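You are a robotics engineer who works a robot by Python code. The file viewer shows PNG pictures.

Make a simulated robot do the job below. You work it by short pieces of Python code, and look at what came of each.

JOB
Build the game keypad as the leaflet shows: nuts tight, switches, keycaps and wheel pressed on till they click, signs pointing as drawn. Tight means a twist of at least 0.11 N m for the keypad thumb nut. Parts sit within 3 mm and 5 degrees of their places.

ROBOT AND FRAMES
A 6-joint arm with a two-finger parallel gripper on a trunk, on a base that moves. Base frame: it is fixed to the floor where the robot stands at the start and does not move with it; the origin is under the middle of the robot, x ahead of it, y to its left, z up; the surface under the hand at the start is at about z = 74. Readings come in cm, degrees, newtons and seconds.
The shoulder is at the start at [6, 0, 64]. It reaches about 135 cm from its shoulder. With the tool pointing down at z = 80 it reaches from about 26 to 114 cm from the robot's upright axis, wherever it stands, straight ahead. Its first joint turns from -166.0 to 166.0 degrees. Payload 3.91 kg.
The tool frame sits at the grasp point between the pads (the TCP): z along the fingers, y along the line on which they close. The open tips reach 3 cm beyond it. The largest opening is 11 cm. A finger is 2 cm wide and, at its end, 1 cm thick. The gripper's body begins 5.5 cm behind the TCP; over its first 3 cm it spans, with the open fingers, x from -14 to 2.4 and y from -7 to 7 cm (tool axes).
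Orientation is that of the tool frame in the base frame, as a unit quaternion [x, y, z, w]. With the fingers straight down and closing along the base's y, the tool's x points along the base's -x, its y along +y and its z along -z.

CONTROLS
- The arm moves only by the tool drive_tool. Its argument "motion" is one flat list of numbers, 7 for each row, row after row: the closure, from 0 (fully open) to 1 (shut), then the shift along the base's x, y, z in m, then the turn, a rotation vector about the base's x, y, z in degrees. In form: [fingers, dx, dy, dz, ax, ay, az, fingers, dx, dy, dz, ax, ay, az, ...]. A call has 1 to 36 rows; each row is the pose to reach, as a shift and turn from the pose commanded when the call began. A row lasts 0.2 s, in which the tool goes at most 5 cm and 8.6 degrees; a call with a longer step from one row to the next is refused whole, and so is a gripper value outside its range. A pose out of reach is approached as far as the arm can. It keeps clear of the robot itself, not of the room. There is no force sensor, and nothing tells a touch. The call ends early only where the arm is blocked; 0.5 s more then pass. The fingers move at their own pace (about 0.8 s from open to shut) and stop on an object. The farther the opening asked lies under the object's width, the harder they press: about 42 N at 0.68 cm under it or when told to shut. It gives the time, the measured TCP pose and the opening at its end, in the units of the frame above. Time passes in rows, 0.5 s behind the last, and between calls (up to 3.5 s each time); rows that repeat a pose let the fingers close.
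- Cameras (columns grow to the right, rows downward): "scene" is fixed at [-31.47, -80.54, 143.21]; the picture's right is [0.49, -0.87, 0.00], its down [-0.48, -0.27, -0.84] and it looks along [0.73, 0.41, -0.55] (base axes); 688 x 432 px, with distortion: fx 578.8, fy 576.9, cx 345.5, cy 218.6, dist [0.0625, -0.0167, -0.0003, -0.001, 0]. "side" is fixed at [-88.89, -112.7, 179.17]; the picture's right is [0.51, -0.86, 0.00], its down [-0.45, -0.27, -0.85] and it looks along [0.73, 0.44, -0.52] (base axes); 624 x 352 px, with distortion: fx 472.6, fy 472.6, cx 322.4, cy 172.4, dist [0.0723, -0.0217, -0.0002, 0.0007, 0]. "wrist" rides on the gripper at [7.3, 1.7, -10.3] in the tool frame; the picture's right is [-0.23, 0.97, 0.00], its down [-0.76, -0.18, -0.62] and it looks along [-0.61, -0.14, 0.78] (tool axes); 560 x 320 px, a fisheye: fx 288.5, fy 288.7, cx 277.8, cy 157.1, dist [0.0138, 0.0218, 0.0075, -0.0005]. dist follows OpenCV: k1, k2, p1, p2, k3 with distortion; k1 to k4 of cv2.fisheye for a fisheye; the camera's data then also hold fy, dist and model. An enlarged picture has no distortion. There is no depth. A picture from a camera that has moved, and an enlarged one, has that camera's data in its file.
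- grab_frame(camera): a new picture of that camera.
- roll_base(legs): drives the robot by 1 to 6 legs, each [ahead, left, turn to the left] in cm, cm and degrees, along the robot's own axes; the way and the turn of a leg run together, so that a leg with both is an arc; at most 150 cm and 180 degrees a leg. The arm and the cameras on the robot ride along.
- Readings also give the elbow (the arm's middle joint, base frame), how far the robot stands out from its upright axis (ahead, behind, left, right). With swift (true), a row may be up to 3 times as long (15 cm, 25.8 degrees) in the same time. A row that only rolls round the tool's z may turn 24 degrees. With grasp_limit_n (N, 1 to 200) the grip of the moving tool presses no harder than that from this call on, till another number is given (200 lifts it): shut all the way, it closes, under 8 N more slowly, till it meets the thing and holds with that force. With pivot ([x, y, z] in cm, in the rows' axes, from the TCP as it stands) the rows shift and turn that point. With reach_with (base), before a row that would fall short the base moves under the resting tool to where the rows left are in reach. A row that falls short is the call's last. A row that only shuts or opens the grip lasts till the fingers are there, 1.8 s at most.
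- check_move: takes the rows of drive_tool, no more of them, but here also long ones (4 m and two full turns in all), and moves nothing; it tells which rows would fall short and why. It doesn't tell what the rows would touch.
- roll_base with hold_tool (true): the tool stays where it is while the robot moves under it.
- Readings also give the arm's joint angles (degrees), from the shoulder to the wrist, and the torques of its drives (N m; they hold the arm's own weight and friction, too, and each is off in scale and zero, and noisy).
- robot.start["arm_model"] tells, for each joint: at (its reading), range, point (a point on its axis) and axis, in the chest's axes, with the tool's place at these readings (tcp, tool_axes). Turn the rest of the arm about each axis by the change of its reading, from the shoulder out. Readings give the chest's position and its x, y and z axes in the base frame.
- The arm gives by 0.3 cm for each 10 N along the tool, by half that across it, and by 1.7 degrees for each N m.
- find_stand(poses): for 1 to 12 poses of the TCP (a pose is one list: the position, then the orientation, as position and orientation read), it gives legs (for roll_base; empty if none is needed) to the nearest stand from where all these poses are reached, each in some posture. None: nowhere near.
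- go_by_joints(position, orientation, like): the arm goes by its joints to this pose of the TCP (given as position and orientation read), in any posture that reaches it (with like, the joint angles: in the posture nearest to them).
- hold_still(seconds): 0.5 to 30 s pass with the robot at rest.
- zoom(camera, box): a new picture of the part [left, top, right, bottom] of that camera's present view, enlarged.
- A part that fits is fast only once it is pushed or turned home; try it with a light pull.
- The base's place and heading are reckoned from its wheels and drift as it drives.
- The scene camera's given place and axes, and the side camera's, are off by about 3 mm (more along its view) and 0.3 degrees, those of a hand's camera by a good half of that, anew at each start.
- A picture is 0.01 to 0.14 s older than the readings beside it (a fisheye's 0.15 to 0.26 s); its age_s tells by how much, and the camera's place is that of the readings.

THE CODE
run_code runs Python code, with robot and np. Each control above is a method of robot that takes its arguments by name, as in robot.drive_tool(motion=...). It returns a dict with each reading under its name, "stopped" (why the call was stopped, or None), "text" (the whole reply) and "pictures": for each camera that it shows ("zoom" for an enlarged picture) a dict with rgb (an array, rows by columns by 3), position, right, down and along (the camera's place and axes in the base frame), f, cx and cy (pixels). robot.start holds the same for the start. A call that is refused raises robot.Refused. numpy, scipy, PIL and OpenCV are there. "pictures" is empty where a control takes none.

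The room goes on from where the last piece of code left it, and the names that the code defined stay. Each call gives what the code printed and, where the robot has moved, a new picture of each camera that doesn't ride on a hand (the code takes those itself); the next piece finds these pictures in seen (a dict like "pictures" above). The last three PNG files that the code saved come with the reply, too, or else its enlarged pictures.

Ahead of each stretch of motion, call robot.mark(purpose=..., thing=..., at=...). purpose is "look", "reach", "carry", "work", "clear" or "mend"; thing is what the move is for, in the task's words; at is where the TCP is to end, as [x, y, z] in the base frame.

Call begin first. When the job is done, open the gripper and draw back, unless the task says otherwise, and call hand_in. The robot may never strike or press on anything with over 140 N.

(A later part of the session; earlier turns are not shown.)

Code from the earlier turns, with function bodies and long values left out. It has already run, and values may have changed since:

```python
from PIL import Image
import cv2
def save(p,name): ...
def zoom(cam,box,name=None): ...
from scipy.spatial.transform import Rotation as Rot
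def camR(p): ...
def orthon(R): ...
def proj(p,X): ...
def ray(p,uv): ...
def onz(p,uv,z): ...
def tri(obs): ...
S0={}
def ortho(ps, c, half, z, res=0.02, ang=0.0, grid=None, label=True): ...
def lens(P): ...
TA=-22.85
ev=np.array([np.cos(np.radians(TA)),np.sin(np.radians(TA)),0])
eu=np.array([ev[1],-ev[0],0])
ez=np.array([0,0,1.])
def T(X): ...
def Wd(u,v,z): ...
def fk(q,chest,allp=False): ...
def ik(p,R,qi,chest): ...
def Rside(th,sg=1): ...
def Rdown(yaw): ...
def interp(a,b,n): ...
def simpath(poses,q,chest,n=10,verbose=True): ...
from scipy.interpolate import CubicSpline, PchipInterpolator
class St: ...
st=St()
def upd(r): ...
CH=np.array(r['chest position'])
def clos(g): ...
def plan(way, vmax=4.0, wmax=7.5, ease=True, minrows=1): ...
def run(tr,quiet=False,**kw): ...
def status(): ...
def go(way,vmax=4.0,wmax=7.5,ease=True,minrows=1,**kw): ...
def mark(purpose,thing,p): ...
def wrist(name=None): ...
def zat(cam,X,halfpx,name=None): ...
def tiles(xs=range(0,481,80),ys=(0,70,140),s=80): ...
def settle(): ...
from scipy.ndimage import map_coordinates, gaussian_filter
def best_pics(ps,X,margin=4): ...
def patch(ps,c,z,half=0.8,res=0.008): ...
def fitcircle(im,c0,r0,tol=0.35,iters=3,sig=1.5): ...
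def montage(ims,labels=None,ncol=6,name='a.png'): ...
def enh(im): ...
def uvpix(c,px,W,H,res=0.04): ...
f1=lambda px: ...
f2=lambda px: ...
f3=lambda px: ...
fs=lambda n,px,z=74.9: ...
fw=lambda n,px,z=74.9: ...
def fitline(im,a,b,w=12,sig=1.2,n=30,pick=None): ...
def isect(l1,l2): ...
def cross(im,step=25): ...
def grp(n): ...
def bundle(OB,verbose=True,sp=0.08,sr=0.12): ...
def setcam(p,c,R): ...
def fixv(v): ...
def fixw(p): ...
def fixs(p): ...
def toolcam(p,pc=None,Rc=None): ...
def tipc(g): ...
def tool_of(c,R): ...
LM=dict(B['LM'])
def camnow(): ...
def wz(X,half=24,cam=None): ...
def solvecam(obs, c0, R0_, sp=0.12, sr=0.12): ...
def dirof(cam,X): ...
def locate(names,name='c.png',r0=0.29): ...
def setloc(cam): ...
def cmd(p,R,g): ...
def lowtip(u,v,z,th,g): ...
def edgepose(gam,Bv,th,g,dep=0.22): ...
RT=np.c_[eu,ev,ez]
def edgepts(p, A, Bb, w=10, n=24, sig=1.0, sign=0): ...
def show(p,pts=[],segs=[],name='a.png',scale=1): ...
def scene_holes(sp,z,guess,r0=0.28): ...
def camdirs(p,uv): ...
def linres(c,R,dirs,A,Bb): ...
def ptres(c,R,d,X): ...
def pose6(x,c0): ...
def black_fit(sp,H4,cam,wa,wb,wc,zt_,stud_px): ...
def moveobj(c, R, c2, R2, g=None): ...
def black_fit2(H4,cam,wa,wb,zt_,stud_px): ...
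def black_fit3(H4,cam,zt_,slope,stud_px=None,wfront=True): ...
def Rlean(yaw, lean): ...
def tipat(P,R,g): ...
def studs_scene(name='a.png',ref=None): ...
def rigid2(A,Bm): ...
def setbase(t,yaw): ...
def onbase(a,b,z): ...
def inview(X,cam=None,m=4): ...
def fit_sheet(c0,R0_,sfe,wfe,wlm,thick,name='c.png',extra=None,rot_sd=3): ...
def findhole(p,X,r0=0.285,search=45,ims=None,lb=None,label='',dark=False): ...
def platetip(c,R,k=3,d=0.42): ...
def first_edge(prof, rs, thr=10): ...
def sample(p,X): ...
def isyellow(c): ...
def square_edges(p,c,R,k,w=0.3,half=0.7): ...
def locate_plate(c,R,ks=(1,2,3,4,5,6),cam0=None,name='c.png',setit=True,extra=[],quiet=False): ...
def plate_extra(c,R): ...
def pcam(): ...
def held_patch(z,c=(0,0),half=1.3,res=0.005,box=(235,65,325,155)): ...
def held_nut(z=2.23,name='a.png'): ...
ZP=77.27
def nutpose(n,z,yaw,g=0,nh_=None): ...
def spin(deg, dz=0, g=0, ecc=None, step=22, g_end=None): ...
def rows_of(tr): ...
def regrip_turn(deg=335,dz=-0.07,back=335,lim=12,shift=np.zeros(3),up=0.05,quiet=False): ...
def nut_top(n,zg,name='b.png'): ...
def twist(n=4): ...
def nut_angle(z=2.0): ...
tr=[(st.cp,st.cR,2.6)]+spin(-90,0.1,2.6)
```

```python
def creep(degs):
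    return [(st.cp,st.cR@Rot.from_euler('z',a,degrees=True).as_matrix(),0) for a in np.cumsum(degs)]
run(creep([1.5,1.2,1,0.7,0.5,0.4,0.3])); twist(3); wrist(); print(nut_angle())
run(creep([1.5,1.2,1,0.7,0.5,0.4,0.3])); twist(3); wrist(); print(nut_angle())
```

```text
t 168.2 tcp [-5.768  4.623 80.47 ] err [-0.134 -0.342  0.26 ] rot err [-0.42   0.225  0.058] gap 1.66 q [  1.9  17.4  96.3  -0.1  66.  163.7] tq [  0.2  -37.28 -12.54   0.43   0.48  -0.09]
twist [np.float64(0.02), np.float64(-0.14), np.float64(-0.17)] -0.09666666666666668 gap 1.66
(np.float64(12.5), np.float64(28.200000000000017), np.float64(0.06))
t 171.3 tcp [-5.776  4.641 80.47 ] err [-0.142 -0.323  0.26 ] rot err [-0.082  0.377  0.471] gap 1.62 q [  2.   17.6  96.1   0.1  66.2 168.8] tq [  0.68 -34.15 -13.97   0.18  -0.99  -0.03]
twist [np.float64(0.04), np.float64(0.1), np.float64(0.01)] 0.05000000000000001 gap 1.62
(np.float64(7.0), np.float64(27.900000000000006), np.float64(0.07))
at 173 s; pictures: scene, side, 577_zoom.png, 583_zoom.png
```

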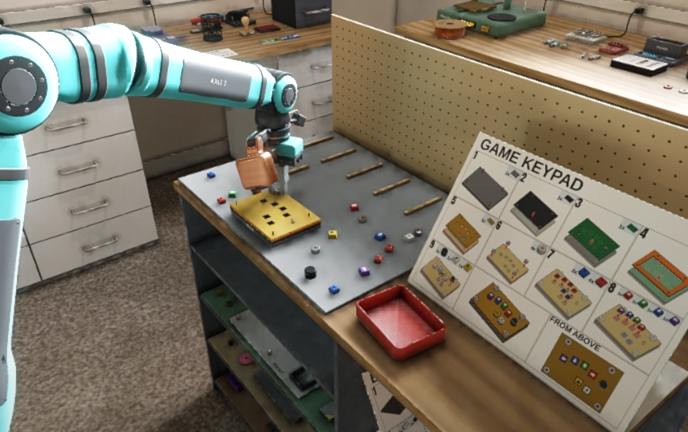

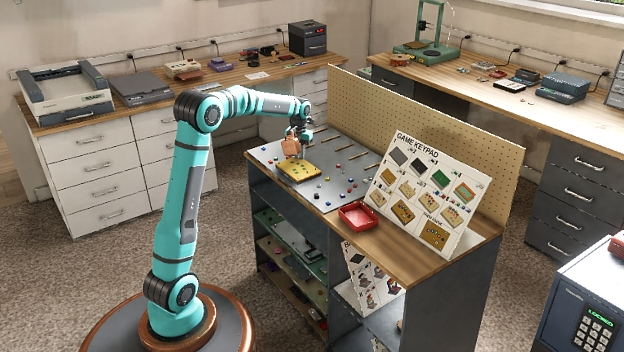

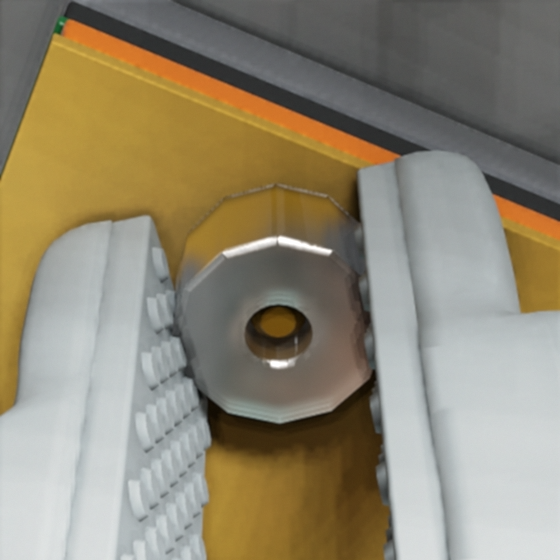

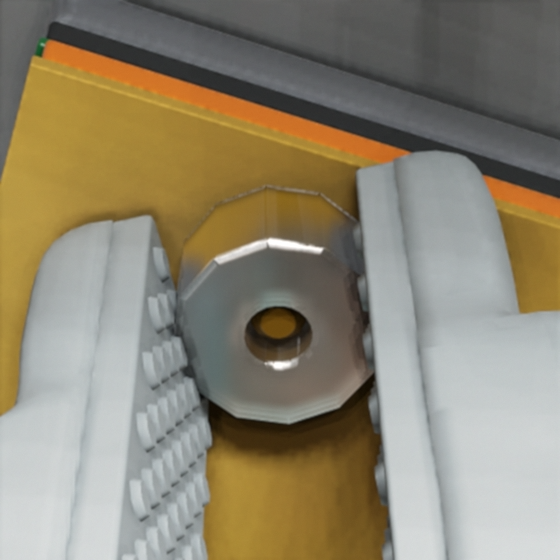

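```python
def q1_at(X): return -np.degrees(np.arctan2(X[1]-CH[1],X[0]-CH[0]))+0.0
def yaw_now():
    return 22.85-st.q[0]-st.q[6]
def cyaw():
    x=RT.T@st.cR[:,0]; a=np.degrees(np.arctan2(x[1],x[0]))+90; y=yaw_now(); return a+360*np.round((y-a)/360)
def travel(pts,yaw1,gaps,vmax=3.5,step=21,lead=0):
    # vertical tool through tip points pts (actual), rolling from the present yaw to yaw1
    y0=cyaw(); P=[st.cp]+[np.asarray(p)+3*ez-st.off for p in pts]; G=[st.cg]+list(gaps)
    d=[max(np.linalg.norm(P[i+1]-P[i]),1e-3)**0.75 for i in range(len(pts))]; s=np.r_[0,np.cumsum(d)]
    fp=PchipInterpolator(s,np.array([T(p) for p in P])); n=3
    while True:
        v=np.minimum(1,np.minimum(np.arange(n)+1,n-np.arange(n))/2.2); t=np.cumsum(v)/v.sum(); x=np.clip(t*s[-1],0,s[-1])
        pp=np.array([Wd(*a) for a in fp(x)]); ty=np.clip((t-lead)/(1-lead),0,1); yy=y0+(yaw1-y0)*ty
        if np.linalg.norm(np.diff(np.r_[[st.cp],pp],axis=0),axis=1).max()<=vmax and np.abs(np.diff(np.r_[y0,yy])).max()<=step: break
        n+=1
    Rb=st.cR@Rdown(y0).T
    return [(pp[i],Rb@Rdown(yy[i]),float(np.interp(x[i],s,G))) for i in range(n)]
def runtravel(*a,**k):
    kw={x:k.pop(x) for x in ('grasp_limit_n','quiet') if x in k}
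    try: return run(travel(*a,**k),**kw)
    except robot.Refused as e:
        print('refused',e); k['step']=8.3; return run(travel(*a,**k),**kw)
print(yaw_now(),cyaw(),q1_at(st.p),st.q[0], Rot.from_matrix(st.cR@Rdown(cyaw()).T).as_rotvec(degrees=True))
st.off=-0.03*eu-0.08*ev+0.3*ez
mark('clear','thumb nut',st.cp+2*ez)
run([(st.cp,st.cR,2.8)],quiet=True)
NB=LM['nutB']; mark('reach','thumb nut',np.r_[NB[:2],78.2])
tipnow=st.cp+st.off-3*ez
runtravel([tipnow+2.2*ez,np.r_[NB[:2],79]-3*eu-1.5*ev,np.r_[NB[:2],77.0]],160,[3,3,3])
settle(); status(); save(st.wf,'a.png')
locate(['nutB','nutD'],r0=0.29)
```

```text
-148.05 -148.44506432625957 1.870437861706825 2.0 [ 0.178 -0.14   0.   ]
refused row 1 steps farther than a row can; nothing moved
t 182.4 tcp [11.949 14.65  79.87 ] err [ 0.011 -0.259  0.17 ] rot err [0.077 0.163 0.29 ] gap 2.98 q [  16.5   22.7   89.1    0.3   67.9 -154. ] tq [  0.45 -39.57 -13.24   0.23  -0.16  -0.03]
t 182.9 tcp [11.94  14.646 79.88 ] err [ 0.001 -0.263  0.18 ] rot err [0.077 0.163 0.29 ] gap 2.98 q [  16.4   22.7   89.1    0.2   67.9 -154. ] tq [  1.11 -40.01 -13.24   0.32   0.06   0.03]
nutD out of view
actual tcp [12.058 14.704 79.979] off uvz [ 0.119 -0.204  0.279] rot off uvz [-0.162 -0.112  0.289]
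at 183 s; pictures: scene, side, a.png, c.png
```

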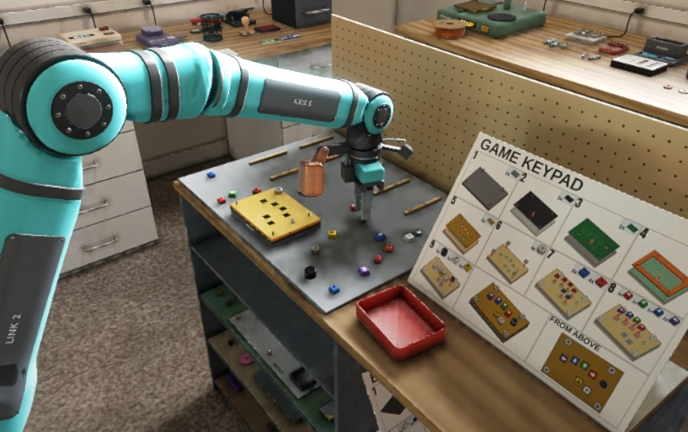

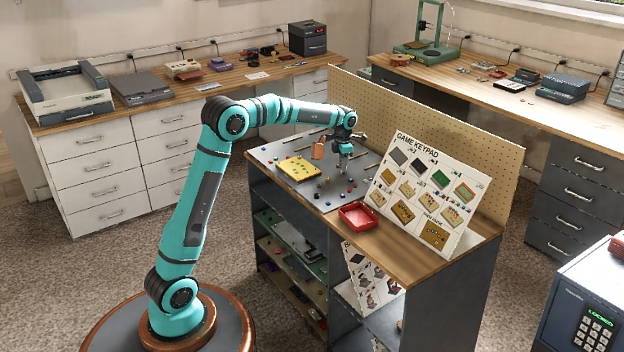

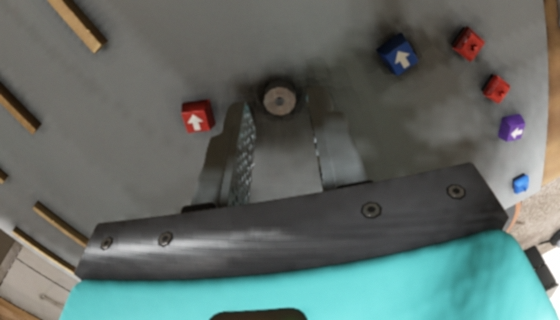

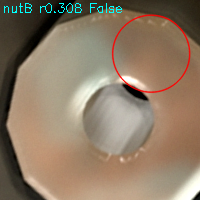

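```python
def see_round(z,r0,name='c.png',box=(232,50,332,150),c=(0,0),rh=None):
    im,tw_=held_patch(z,c=c,half=1.5,box=box); best=None
    f=gaussian_filter(im.astype(float),(2,2,0)); gy=np.stack([np.gradient(f[...,k],axis=0) for k in range(3)],-1); gx=np.stack([np.gradient(f[...,k],axis=1) for k in range(3)],-1)
    an=np.linspace(0,2*np.pi,90,endpoint=False); ca,sa=np.cos(an),np.sin(an)
    def score(cx,cy,r):
        x=np.clip(np.round(cx+r*ca).astype(int),0,599); y=np.clip(np.round(cy+r*sa).astype(int),0,599)
        return np.sqrt(np.linalg.norm(gx[y,x]*ca[:,None]+gy[y,x]*sa[:,None],axis=1)).mean()
    for cx in range(220,381,3):
        for cy in range(220,381,3):
            s=score(cx,cy,r0/.005)+(score(cx,cy,rh/.005) if rh else 0)
            if best is None or s>best[0]: best=(s,cx,cy)
    c2,r2,e2=fitcircle(im,best[1:],r0/.005,tol=0.06,iters=2,sig=2)
    im=im.copy(); cv2.circle(im,(int(c2[0]*16),int(c2[1]*16)),int(r2*16),(0,255,0),1,cv2.LINE_AA,4)
    if name: Image.fromarray(cross(im,40)).save(name)
    print('seen at',tw_(*c2),'r %.3f e %.2f'%(r2*.005,e2)); return tw_(*c2),r2*.005
def pick_nut(name):
    X=LM[name]; setloc(camnow()); z=st.ap[2]-75.97
    a,r=see_round(z,0.875,rh=0.28)
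    assert abs(r-0.875)<0.03 and np.hypot(*a[:2])<0.5
    d=st.aR@a; d[2]=0
    p=st.cp+d; p[2]=st.cp[2]+(78.2-st.ap[2])
    go([(p,st.cR,2.7)],vmax=1.0,quiet=True)
    run([(st.cp,st.cR,0)]*2,grasp_limit_n=16)
def nut_to_stud(n,via=[]):
    S_=LM['st'+n]; y0=22.85+167-q1_at(S_); st.off=0.06*eu-0.1*ev+0.38*ez
    mark('carry','thumb nut',np.r_[S_[:2],80.8])
    tipnow=st.cp+st.off-3*ez; dirn=(tipnow-S_); dirn[2]=0; dirn/=np.linalg.norm(dirn)
    runtravel([tipnow+3.6*ez]+via+[np.r_[S_[:2],79.6]+1.6*dirn,np.r_[S_[:2],78.75]],y0,[0]*(3+len(via)),step=8.2,quiet=True)
    settle(); status(); save(st.wf,'a.png')
    locate_plate(onbase(0,0,ZP),st.bR,name='b.png')
    a,r=see_round(2.23,0.875,rh=0.28); nh=np.array([a[0],a[1],3.23])
    print('nut bottom vs stud',T(st.ap+st.aR@nh)-T(S_)); return nh
pick_nut('nutB')
nh=nut_to_stud('BR')
```

```text
actual tcp [12.058 14.704 79.979] off uvz [ 0.119 -0.204  0.279] rot off uvz [-0.162 -0.112  0.289]
seen at [0.01  0.015 4.009] r 0.871 e 1.14
t 185.7 tcp [11.776 14.75  78.17 ] err [-0.172 -0.155  0.249] rot err [0.225 0.228 0.29 ] gap 1.61 q [  16.4   23.3   90.1    0.3   66.7 -153.9] tq [  1.06 -40.54 -12.94   0.42  -0.13  -0.05]
t 188.4 tcp [ 6.127  4.85  81.5  ] err [-0.129 -0.206  0.13 ] rot err [ 0.03   0.565 -0.054] gap 1.61 q [  11.    14.3   99.5    0.3   66.2 -167.1] tq [  0.52 -32.86 -13.21   0.23  -0.03   0.03]
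edges 14 rms 0.009 bad [] corr [ 0.023 -0.123 -0.077  0.007  0.01   0.09 ]
actual tcp [ 6.178  4.92  81.609] off uvz [-0.079 -0.136  0.239] rot off uvz [-0.46  -0.057  0.091]
seen at [0.09  0.008 2.23 ] r 0.877 e 2.25
nut bottom vs stud [-0.138  0.031  0.278]
at 188 s; pictures: scene, side, a.png, b.png, c.png
```

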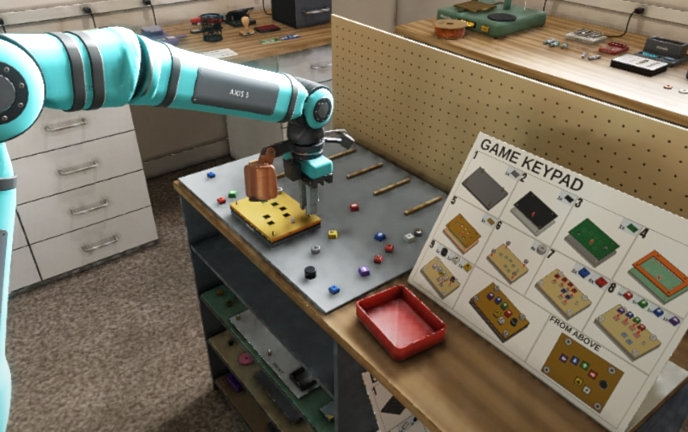

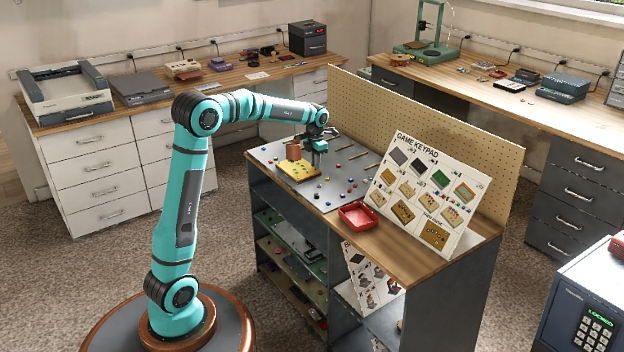

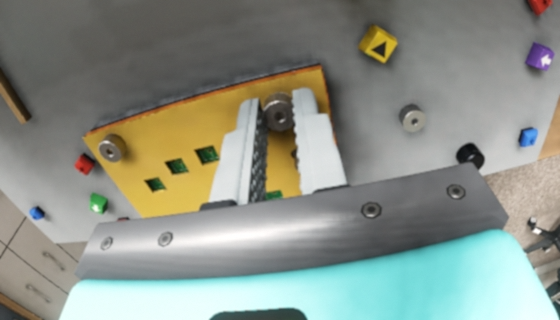

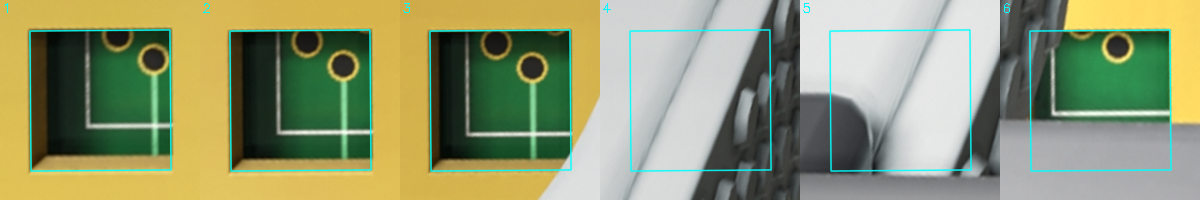

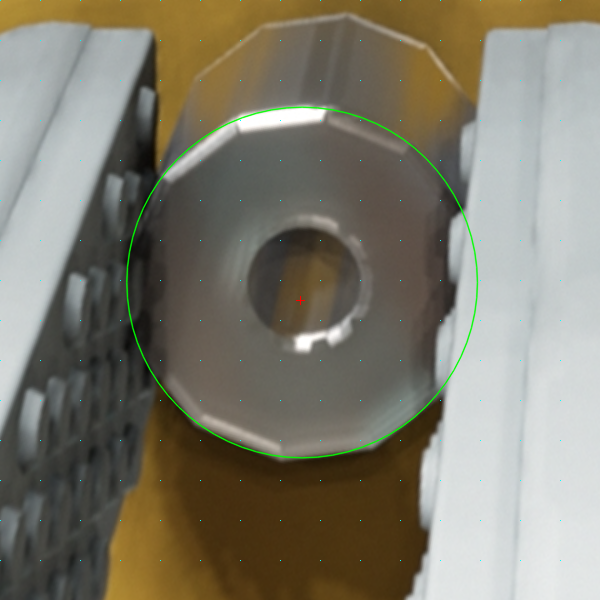

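```python
def set_nut(n,nh):
    S_=LM['st'+n]-0.02*ev; d=S_-(st.ap+st.aR@nh); h=-d[2]; d[2]=0; p=st.cp+d
    run([(p-max(0,h-0.25)*ez,st.cR,0)]+[(p-(h+z)*ez,st.cR,0) for z in (-0.12,0.1,0.3,0.48,0.58)],quiet=True)
    settle(); status(); locate_plate(onbase(0,0,ZP),st.bR,name=None)
    a,r=see_round(2.23,0.875,rh=0.28,name='a.png'); e=T(st.ap+st.aR@[a[0],a[1],3.23])-T(S_); print('nut bottom vs stud',e); return e
e=set_nut('BR',nh)
if e[2]<-0.3:
    mark('work','thumb nut',st.cp)
    run(spin(335,-0.04,0,nh[:2])); nut_top('BR',78.58)
```

```text
t 190.4 tcp [ 6.376  4.879 80.84 ] err [-0.019 -0.126  0.328] rot err [ 0.03   0.565 -0.054] gap 1.61 q [  11.1   14.5  100.     0.3   65.6 -167.2] tq [  1.18 -32.68 -11.67   0.35   0.19  -0.02]
edges 13 rms 0.008 bad [] corr [ 0.072 -0.084 -0.02   0.029  0.012  0.042]
actual tcp [ 6.357  4.864 80.935] off uvz [-0.037 -0.14   0.423] rot off uvz [-0.458 -0.081  0.073]
seen at [0.096 0.017 2.23 ] r 0.873 e 2.27
nut bottom vs stud [ 0.052  0.001 -0.396]
t 194.5 tcp [ 6.272  4.868 80.88 ] err [-0.161 -0.141  0.408] rot err [-0.175 -0.203 -0.242] gap 1.61 q [ 11.1  14.3 100.4   0.3  64.8 168. ] tq [  0.79 -32.29 -11.21  -0.08   0.47  -0.02]
nut top z 78.569 lateral 0.019 r 0.283 e 1.30
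at 194 s; pictures: scene, side, a.png, b.png
```

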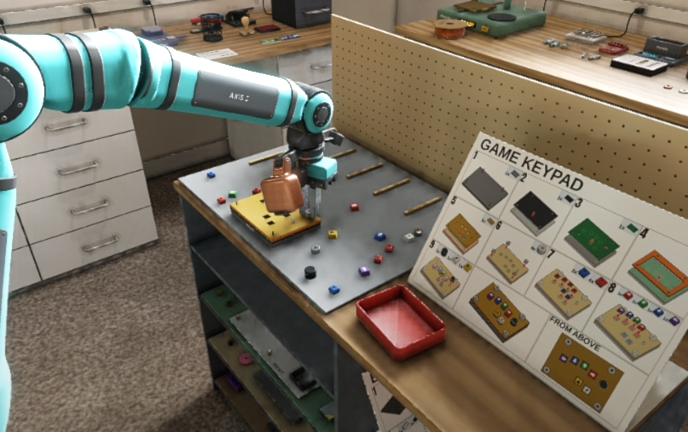

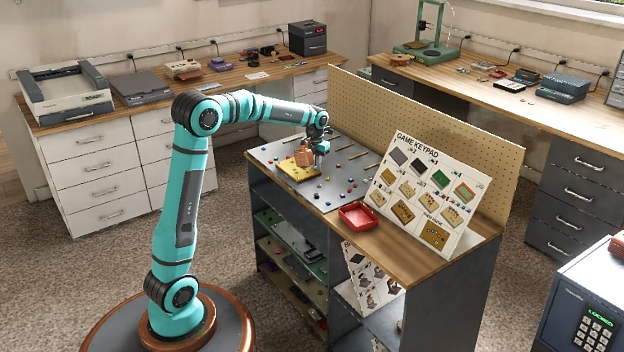

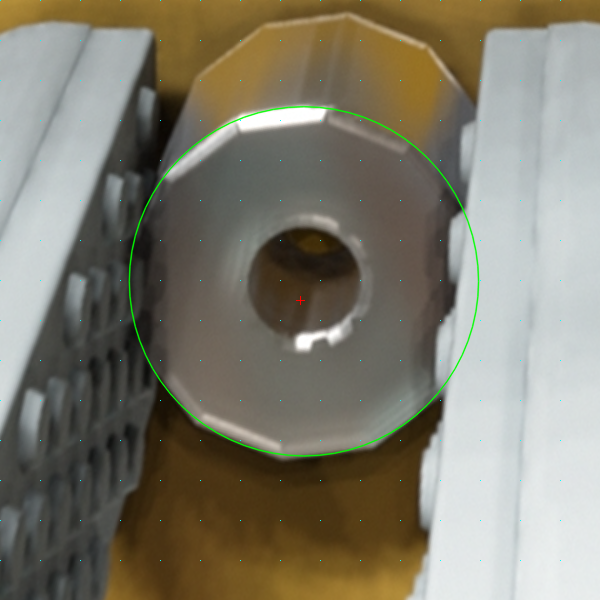

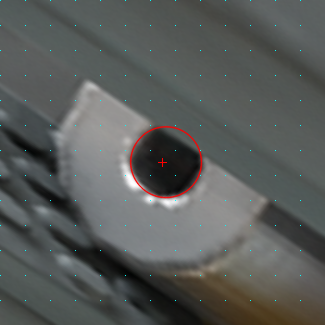

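```python
regrip_turn(lim=16,shift=st.cR@[nh[0],nh[1],0],up=-0.15); nut_top('BR',78.5)
for z in (78.43,78.36):
    regrip_turn(lim=16); nut_top('BR',z)
wrist(); print(nut_angle())
```

```text
t 203.8 tcp [ 6.325  4.792 80.6  ] err [-0.079 -0.302  0.348] rot err [-0.065  0.37  -0.012] gap 1.61 q [ 11.   14.5 100.4   0.1  65.1 167.9] tq [  1.92 -31.41 -13.36   0.18  -0.81   0.06]
nut top z 78.503 lateral 0.022 r 0.280 e 0.80
t 213.8 tcp [ 6.405  4.783 80.6  ] err [ 0.001 -0.311  0.368] rot err [ 0.052  0.028 -0.241] gap 1.59 q [ 11.1  14.5 100.4   0.3  64.9 168.1] tq [  3.69 -33.54 -13.38  -0.42  -0.27   0.06]
nut top z 78.435 lateral 0.034 r 0.286 e 0.64
t 223.4 tcp [ 6.282  4.948 80.42 ] err [-0.123 -0.147  0.208] rot err [-0.063  0.026  0.102] gap 1.68 q [ 11.1  14.5 100.4   0.2  64.9 167.7] tq [  1.61 -31.97 -11.76   0.3    0.48   0.02]
nut top z 78.365 lateral 0.039 r 0.284 e 0.52
(np.float64(9.5), np.float64(8.299999999999983), np.float64(0.06))
at 223 s; pictures: scene, side, b.png
```

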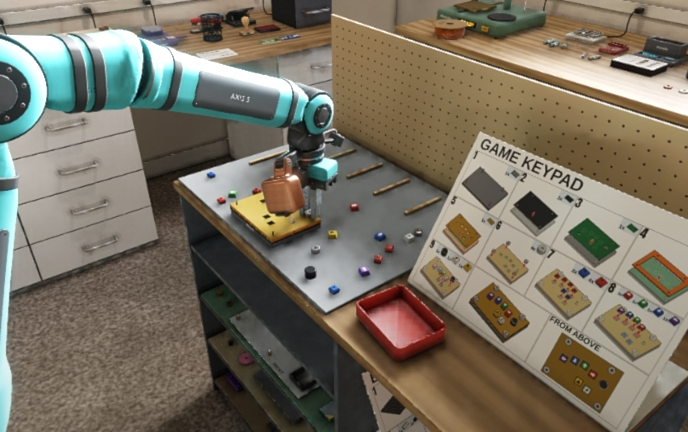

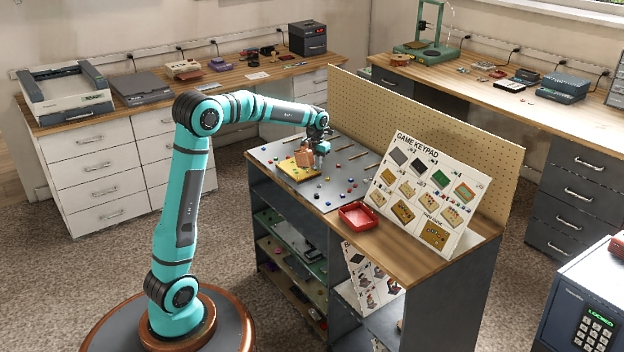

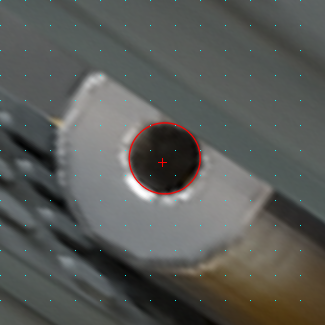

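```python
def last_stroke(n):
    regrip_turn(deg=290,lim=16,dz=-0.03); settle(); a=nut_angle(2.05); 
    run(spin(45,0,0),quiet=True); t=st.tq[6]; settle(); b=nut_angle(2.05); print('nut angle',a,b,'tq',t,'gap',st.gap); nut_top(n,78.3)
    return ((b[1]-a[1]+7.5)%30)-7.5
print(last_stroke('BR')); SB=zat('scene',Wd(0,-1,77),57,'a.png')
```

```text
t 232.6 tcp [ 6.387  4.905 80.46 ] err [-0.018 -0.189  0.228] rot err [ 0.033  0.23  -0.133] gap 1.71 q [ 11.1  14.6 100.3   0.2  65.  123. ] tq [  2.09 -30.36 -13.26   0.18  -1.11   0.15]
nut angle (np.float64(22.5), np.float64(6.699999999999989), np.float64(0.06)) (np.float64(8.5), np.float64(7.400000000000006), np.float64(0.07)) tq 0.18 gap 1.7
nut top z 78.316 lateral 0.041 r 0.282 e 0.51
0.700000000000017
at 235 s; pictures: scene, side, b.png, a.png
```

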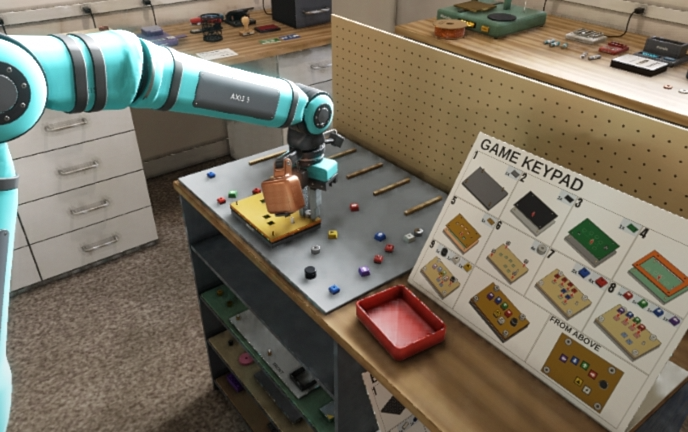

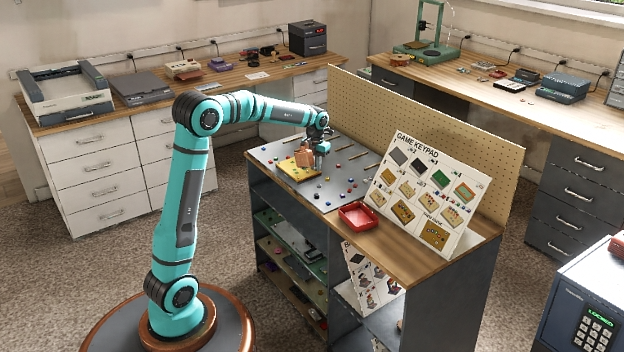

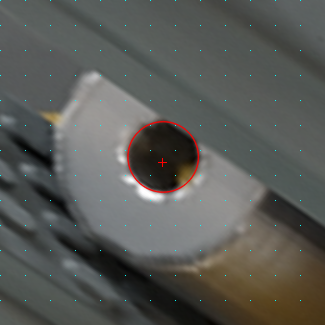

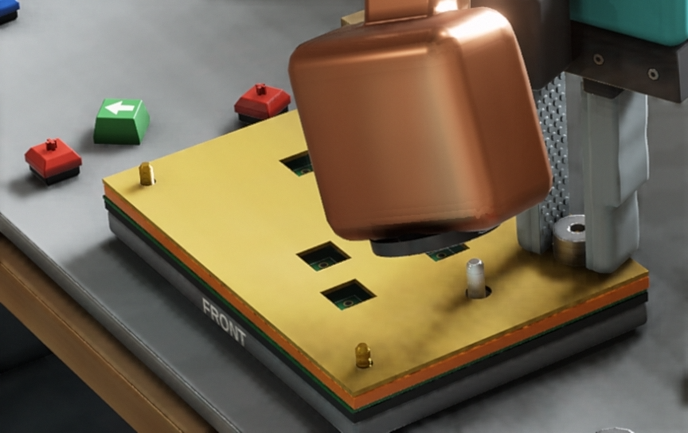

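```python
def to_nut(name,yaw,via=[]):
    st.off=-0.03*eu-0.12*ev+0.28*ez
    mark('clear','thumb nut',st.cp+2*ez)
    run([(st.cp,st.cR,2.8)],quiet=True)
    X=LM[name]; mark('reach','thumb nut',np.r_[X[:2],78.2])
    tipnow=st.cp+st.off-3*ez; dirn=tipnow-X; dirn[2]=0; dirn/=np.linalg.norm(dirn)
    tr=travel([tipnow+2.4*ez]+via+[np.r_[X[:2],79.4]+1.5*dirn,np.r_[X[:2],77.0]],yaw,[3]*(3+len(via)),step=19)
    run(tr,swift=True,quiet=True); settle(); status(); save(st.wf,'a.png')
to_nut('nutC',165)
pick_nut('nutC')
nh=nut_to_stud('FR')
```

```text
t 240.5 tcp [14.564  0.332 79.96 ] err [-0.212 -0.317  0.24 ] rot err [0.039 0.066 0.146] gap 3.0 q [  17.5    9.7  107.5    0.4   62.5 -160. ] tq [  1.13 -28.36 -12.95   0.35   0.03   0.05]
actual tcp [14.684  0.444 79.945] off uvz [-0.092 -0.205  0.225] rot off uvz [-0.09  -0.034  0.274]
seen at [-0.417 -0.356  3.975] r 0.876 e 3.22
Traceback (most recent call last):
  File "code87", line 11, in <module>
    pick_nut('nutC')
    ~~~~~~~~^^^^^^^^
  File "code83", line 20, in pick_nut
    assert abs(r-0.875)<0.03 and np.hypot(*a[:2])<0.5
           ^^^^^^^^^^^^^^^^^^^^^^^^^^^^^^^^^^^^^^^^^^
AssertionError
at 241 s; pictures: scene, side, a.png, c.png
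```

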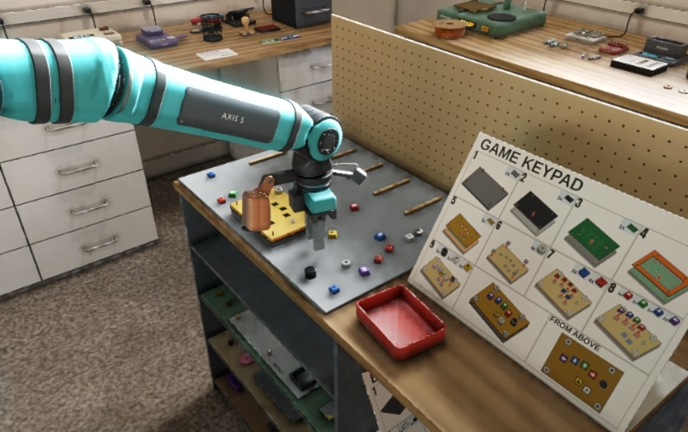

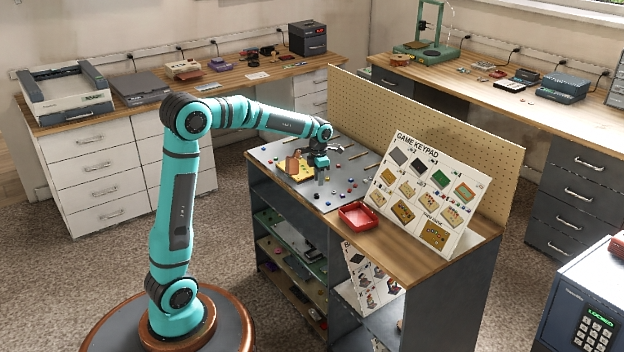

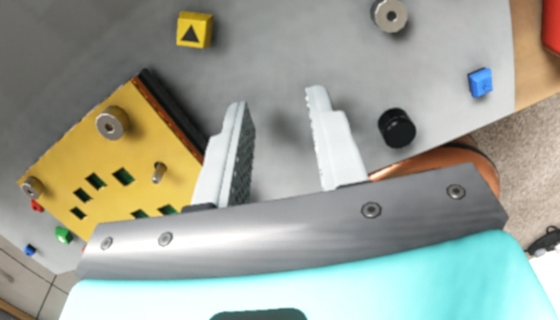

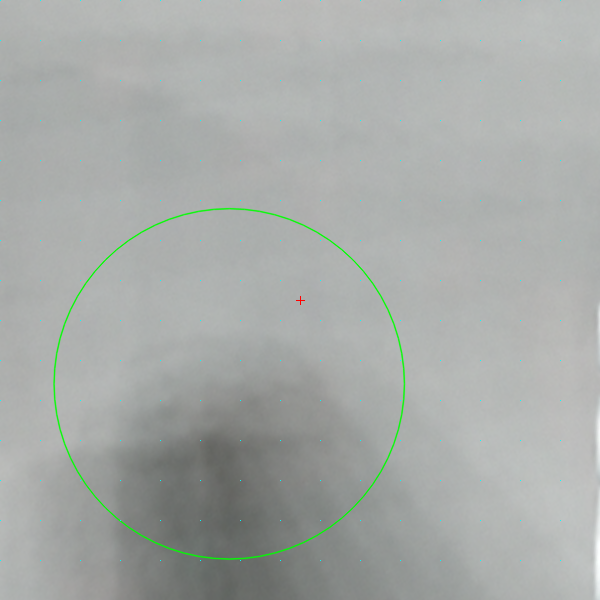

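```python
cam=camnow(); X=onz(setcam(st.wf,*cam),(390,16),75.95); print(T(X))
zoom('scene',[290,235,405,307],'a.png'); zoom('scene',[220,180,335,252],'b.png')
p=wz(X,30); save(p,'c.png')
```

```text
[21.966  2.376 75.95 ]
at 241 s; pictures: a.png, b.png, c.png
```

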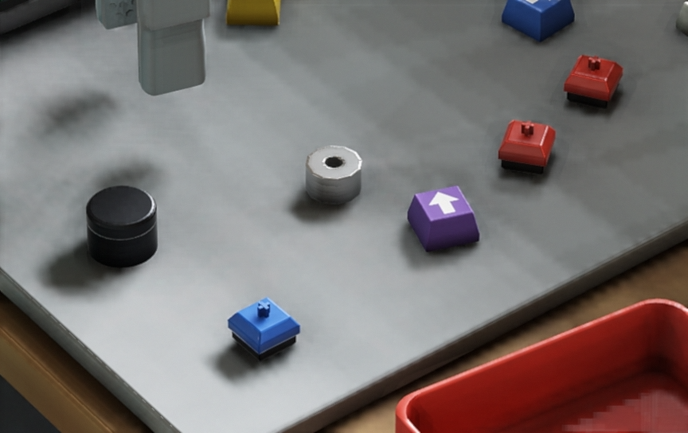

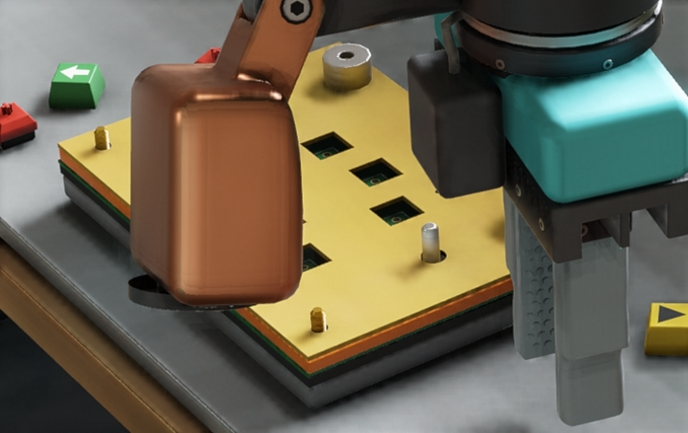

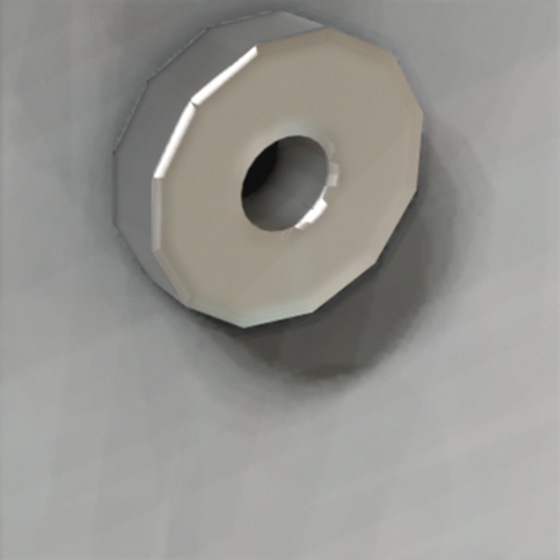

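```python
LM['nutC']=X.copy(); st.off=0.0*eu-0.2*ev+0.25*ez
mark('mend','thumb nut',np.r_[X[:2],78.2])
runtravel([np.r_[X[:2],77.6]-3*eu-0.8*ev,np.r_[X[:2],77.0]],145,[3,3],step=8.2,vmax=2.5,quiet=True); settle(); status()
pick_nut('nutC')
nh=nut_to_stud('FR')
```

```text
t 242.7 tcp [22.192  2.341 80.06 ] err [ 0.227 -0.235  0.31 ] rot err [0.022 0.029 0.108] gap 3.0 q [  23.9   11.2  105.3    0.2   63.4 -146.4] tq [  0.79 -29.47 -12.97   0.39  -0.21  -0.03]
actual tcp [22.173  2.359 80.154] off uvz [ 0.207 -0.217  0.404] rot off uvz [-0.303  0.019  0.182]
seen at [-0.01   0.049  4.184] r 0.868 e 1.33
t 245.2 tcp [22.106  2.262 78.17 ] err [ 0.124 -0.261  0.374] rot err [0.244 0.43  0.209] gap 1.7 q [  23.9   11.9  106.6    0.3   61.6 -146.4] tq [  0.68 -29.   -12.17   0.56  -0.11  -0.08]
t 248.5 tcp [ 7.626 -4.86  81.54 ] err [-0.011 -0.327  0.17 ] rot err [ 0.112 -0.155  0.191] gap 1.7 q [  10.3    5.3  111.1    0.3   63.2 -167. ] tq [  1.17 -24.22 -12.76   0.19  -0.07  -0.04]
edges 24 rms 0.017 bad [((4, 1, -1), np.float64(-0.05))] corr [ 0.087  0.026  0.017 -0.06   0.058  0.2  ]
actual tcp [ 7.525 -4.85  81.672] off uvz [-0.111 -0.317  0.302] rot off uvz [-0.066 -0.102  0.207]
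seen at [0.125 0.01  2.23 ] r 0.874 e 2.11
nut bottom vs stud [-0.167 -0.093  0.342]
at 249 s; pictures: scene, side, a.png, b.png, c.png
```

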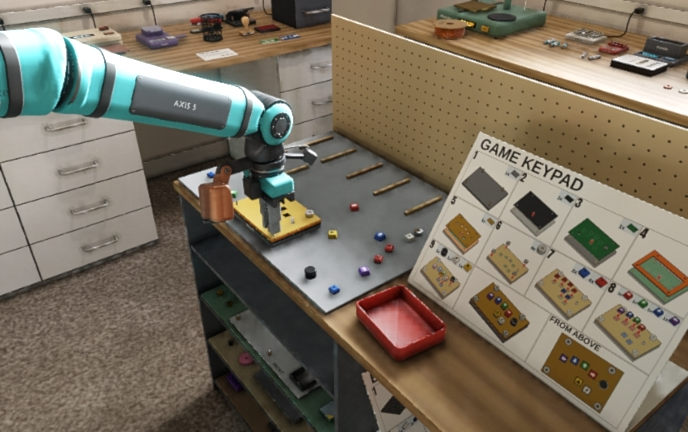

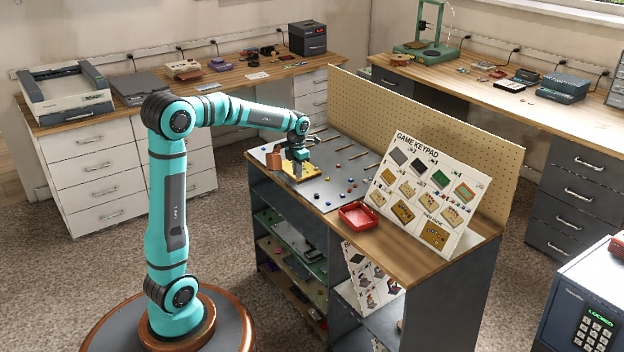

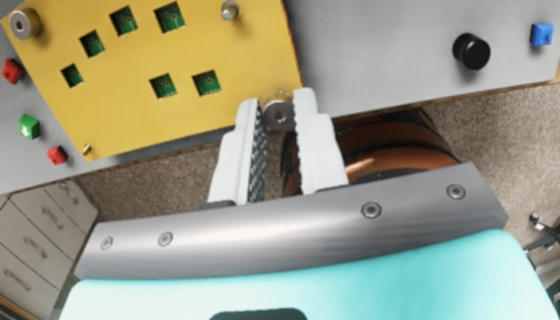

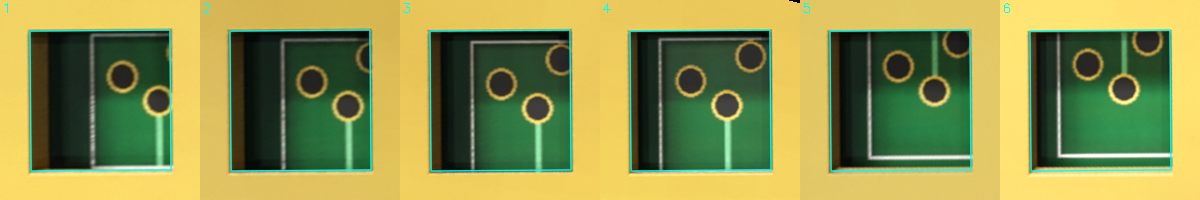

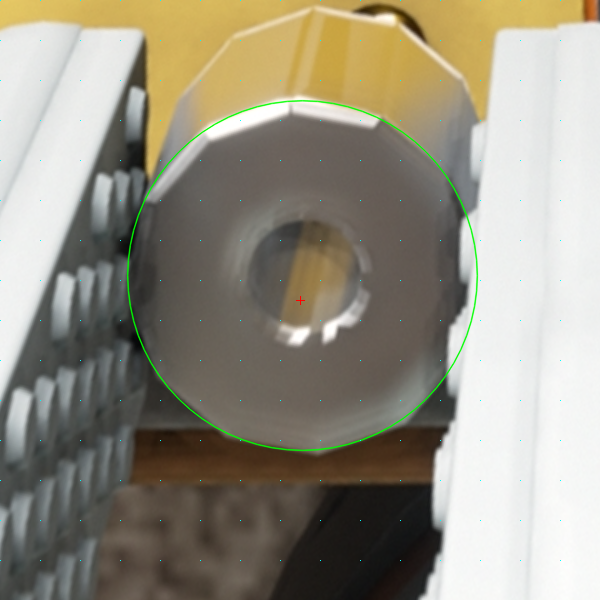

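```python
e=set_nut('FR',nh)
if e[2]<-0.3:
    mark('work','thumb nut',st.cp)
    run(spin(335,-0.04,0,nh[:2])); nut_top('FR',78.58)
```

```text
t 250.3 tcp [ 7.649 -4.785 81.01 ] err [-0.155 -0.326  0.562] rot err [0.046 0.093 0.079] gap 1.7 q [  10.5    5.8  111.4    0.3   62.7 -167.2] tq [  0.85 -23.45 -13.92   0.26  -0.96  -0.03]
edges 24 rms 0.013 bad [] corr [ 0.094 -0.116 -0.014 -0.074  0.056  0.149]
actual tcp [ 7.743 -4.69  80.998] off uvz [-0.061 -0.23   0.55 ] rot off uvz [-0.217 -0.137  0.159]
seen at [0.087 0.015 2.23 ] r 0.872 e 1.82
nut bottom vs stud [ 0.057  0.04  -0.332]
t 254.4 tcp [ 7.685 -4.77  80.77 ] err [-0.172 -0.317  0.362] rot err [ 0.046  0.487 -0.002] gap 1.62 q [ 10.5   5.9 111.4   0.2  62.9 167.9] tq [  2.52 -24.17 -14.11  -0.5   -1.22  -0.02]
nut top z 78.588 lateral 0.038 r 0.281 e 1.66
at 254 s; pictures: scene, side, a.png, b.png
```

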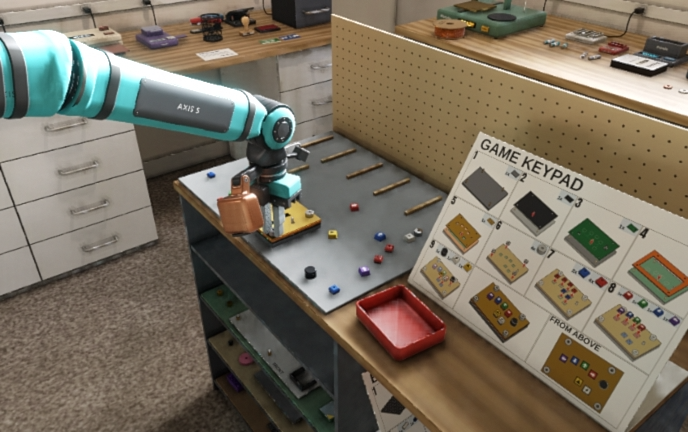

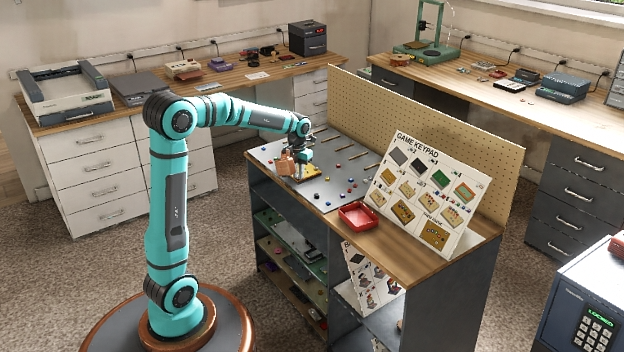

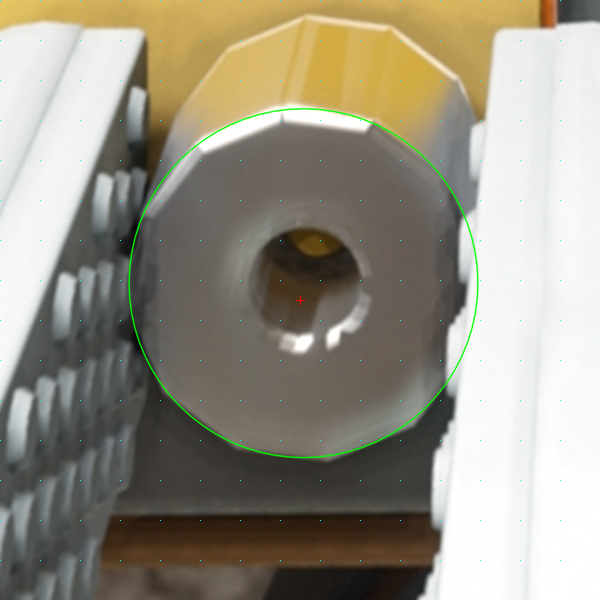

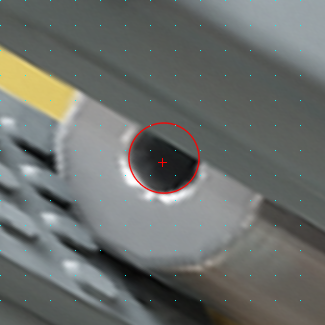

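```python
regrip_turn(lim=16,shift=st.cR@[0.08,0.01,0]-0.02*eu+0.02*ev,up=-0.1); z=nut_top('FR',78.5)
assert z<78.55
for z in (78.43,78.36):
    regrip_turn(lim=16); nut_top('FR',z)
print(last_stroke('FR')); SB=zat('scene',Wd(0,-1,77),57,'a.png')
```

```text
t 263.9 tcp [ 7.779 -4.839 80.4  ] err [-0.034 -0.483  0.162] rot err [-0.177  0.026 -0.118] gap 1.62 q [ 10.5   5.9 111.8   0.   62.1 168.1] tq [  2.08 -25.8  -14.9    0.07  -0.74   0.03]
nut top z 78.504 lateral 0.059 r 0.284 e 1.04
t 273.5 tcp [ 7.781 -4.816 80.55 ] err [-0.032 -0.46   0.332] rot err [-0.294  0.254 -0.232] gap 1.62 q [ 10.4   6.  111.7  -0.1  62.5 168.3] tq [  1.57 -24.12 -15.86   0.35  -1.77   0.1 ]
nut top z 78.438 lateral 0.077 r 0.292 e 1.05
t 283.1 tcp [ 7.729 -4.719 80.46 ] err [-0.084 -0.363  0.262] rot err [-0.181  0.37  -0.232] gap 1.61 q [ 10.5   6.  111.6   0.   62.5 168.2] tq [  0.88 -23.93 -14.42   0.44  -1.82  -0.11]
nut top z 78.372 lateral 0.134 r 0.289 e 1.29
t 292.8 tcp [ 7.721 -4.777 80.45 ] err [-0.093 -0.421  0.232] rot err [-0.178  0.14  -0.08 ] gap 1.65 q [ 10.5   6.  111.5   0.1  62.3 122.9] tq [  2.69 -23.49 -13.    -0.54  -0.4   -0.08]
nut angle (np.float64(13.5), np.float64(26.900000000000006), np.float64(4.58)) (np.float64(29.5), np.float64(27.899999999999977), np.float64(0.07)) tq -0.07 gap 1.65
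nut top z 78.315 lateral 0.116 r 0.283 e 1.04
0.9999999999999716
at 295 s; pictures: scene, side, b.png, a.png
```

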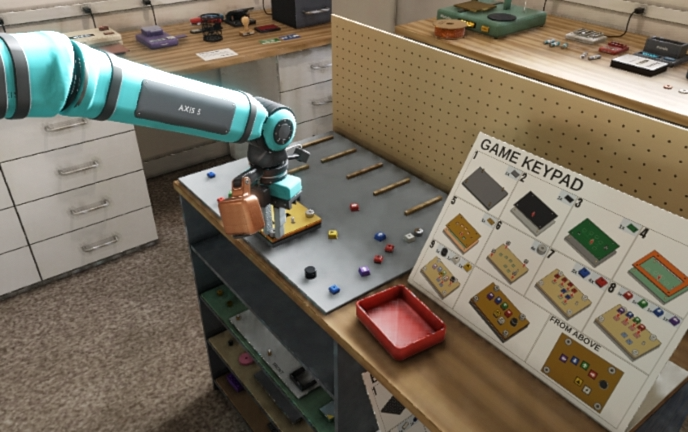

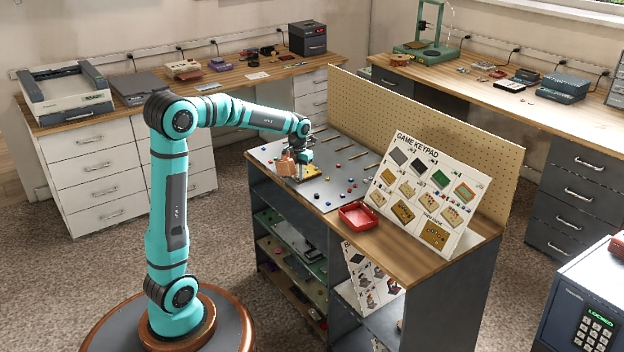

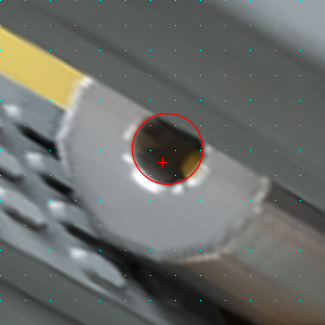

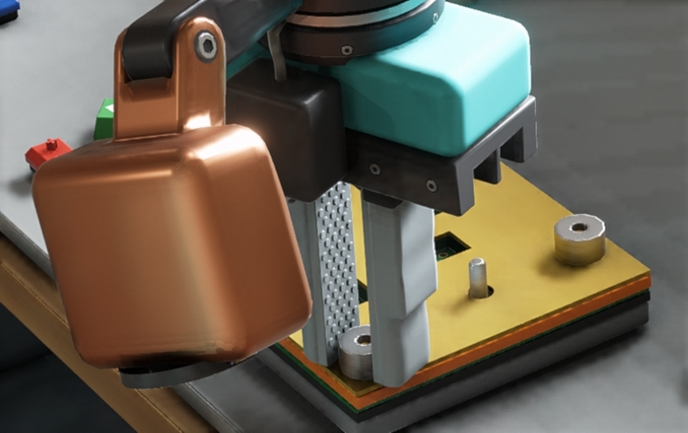

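```python
im,toW,toI=ortho(fixv('p1'),Wd(17,9,0),(15,16),75.9,res=0.03,ang=TA)
def grid(im,toI,us,vs):
    im=im.copy()
    for u in us:
        for v in vs:
            q=toI(Wd(u,v,0)).astype(int); cv2.drawMarker(im,tuple(q),(0,255,255),cv2.MARKER_CROSS,7,1)
    for u in us: q=toI(Wd(u,vs[0],0)).astype(int); cv2.putText(im,str(u),(q[0]+3,q[1]-3),0,0.45,(255,0,255),1)
    for v in vs: q=toI(Wd(us[0],v,0)).astype(int); cv2.putText(im,str(v),(q[0]+3,q[1]+14),0,0.45,(255,0,255),1)
    return im
Image.fromarray(grid(im,toI,range(5,31,5),range(-5,25,5))).save('a.png')
im,toW,toI=ortho([fixs(S0[k]) for k in ('mid','near')],Wd(17,9,0),(15,16),75.9,res=0.03,ang=TA); Image.fromarray(grid(im,toI,range(5,31,5),range(-5,25,5))).save('b.png')
im,toW,toI=ortho([fixs(S0['far'])],Wd(-19,0,0),(12,8),75.9,res=0.025,ang=TA); Image.fromarray(grid(im,toI,range(-30,-5,5),range(-5,10,5))).save('c.png')
```

```text
at 295 s; pictures: a.png, b.png, c.png
```

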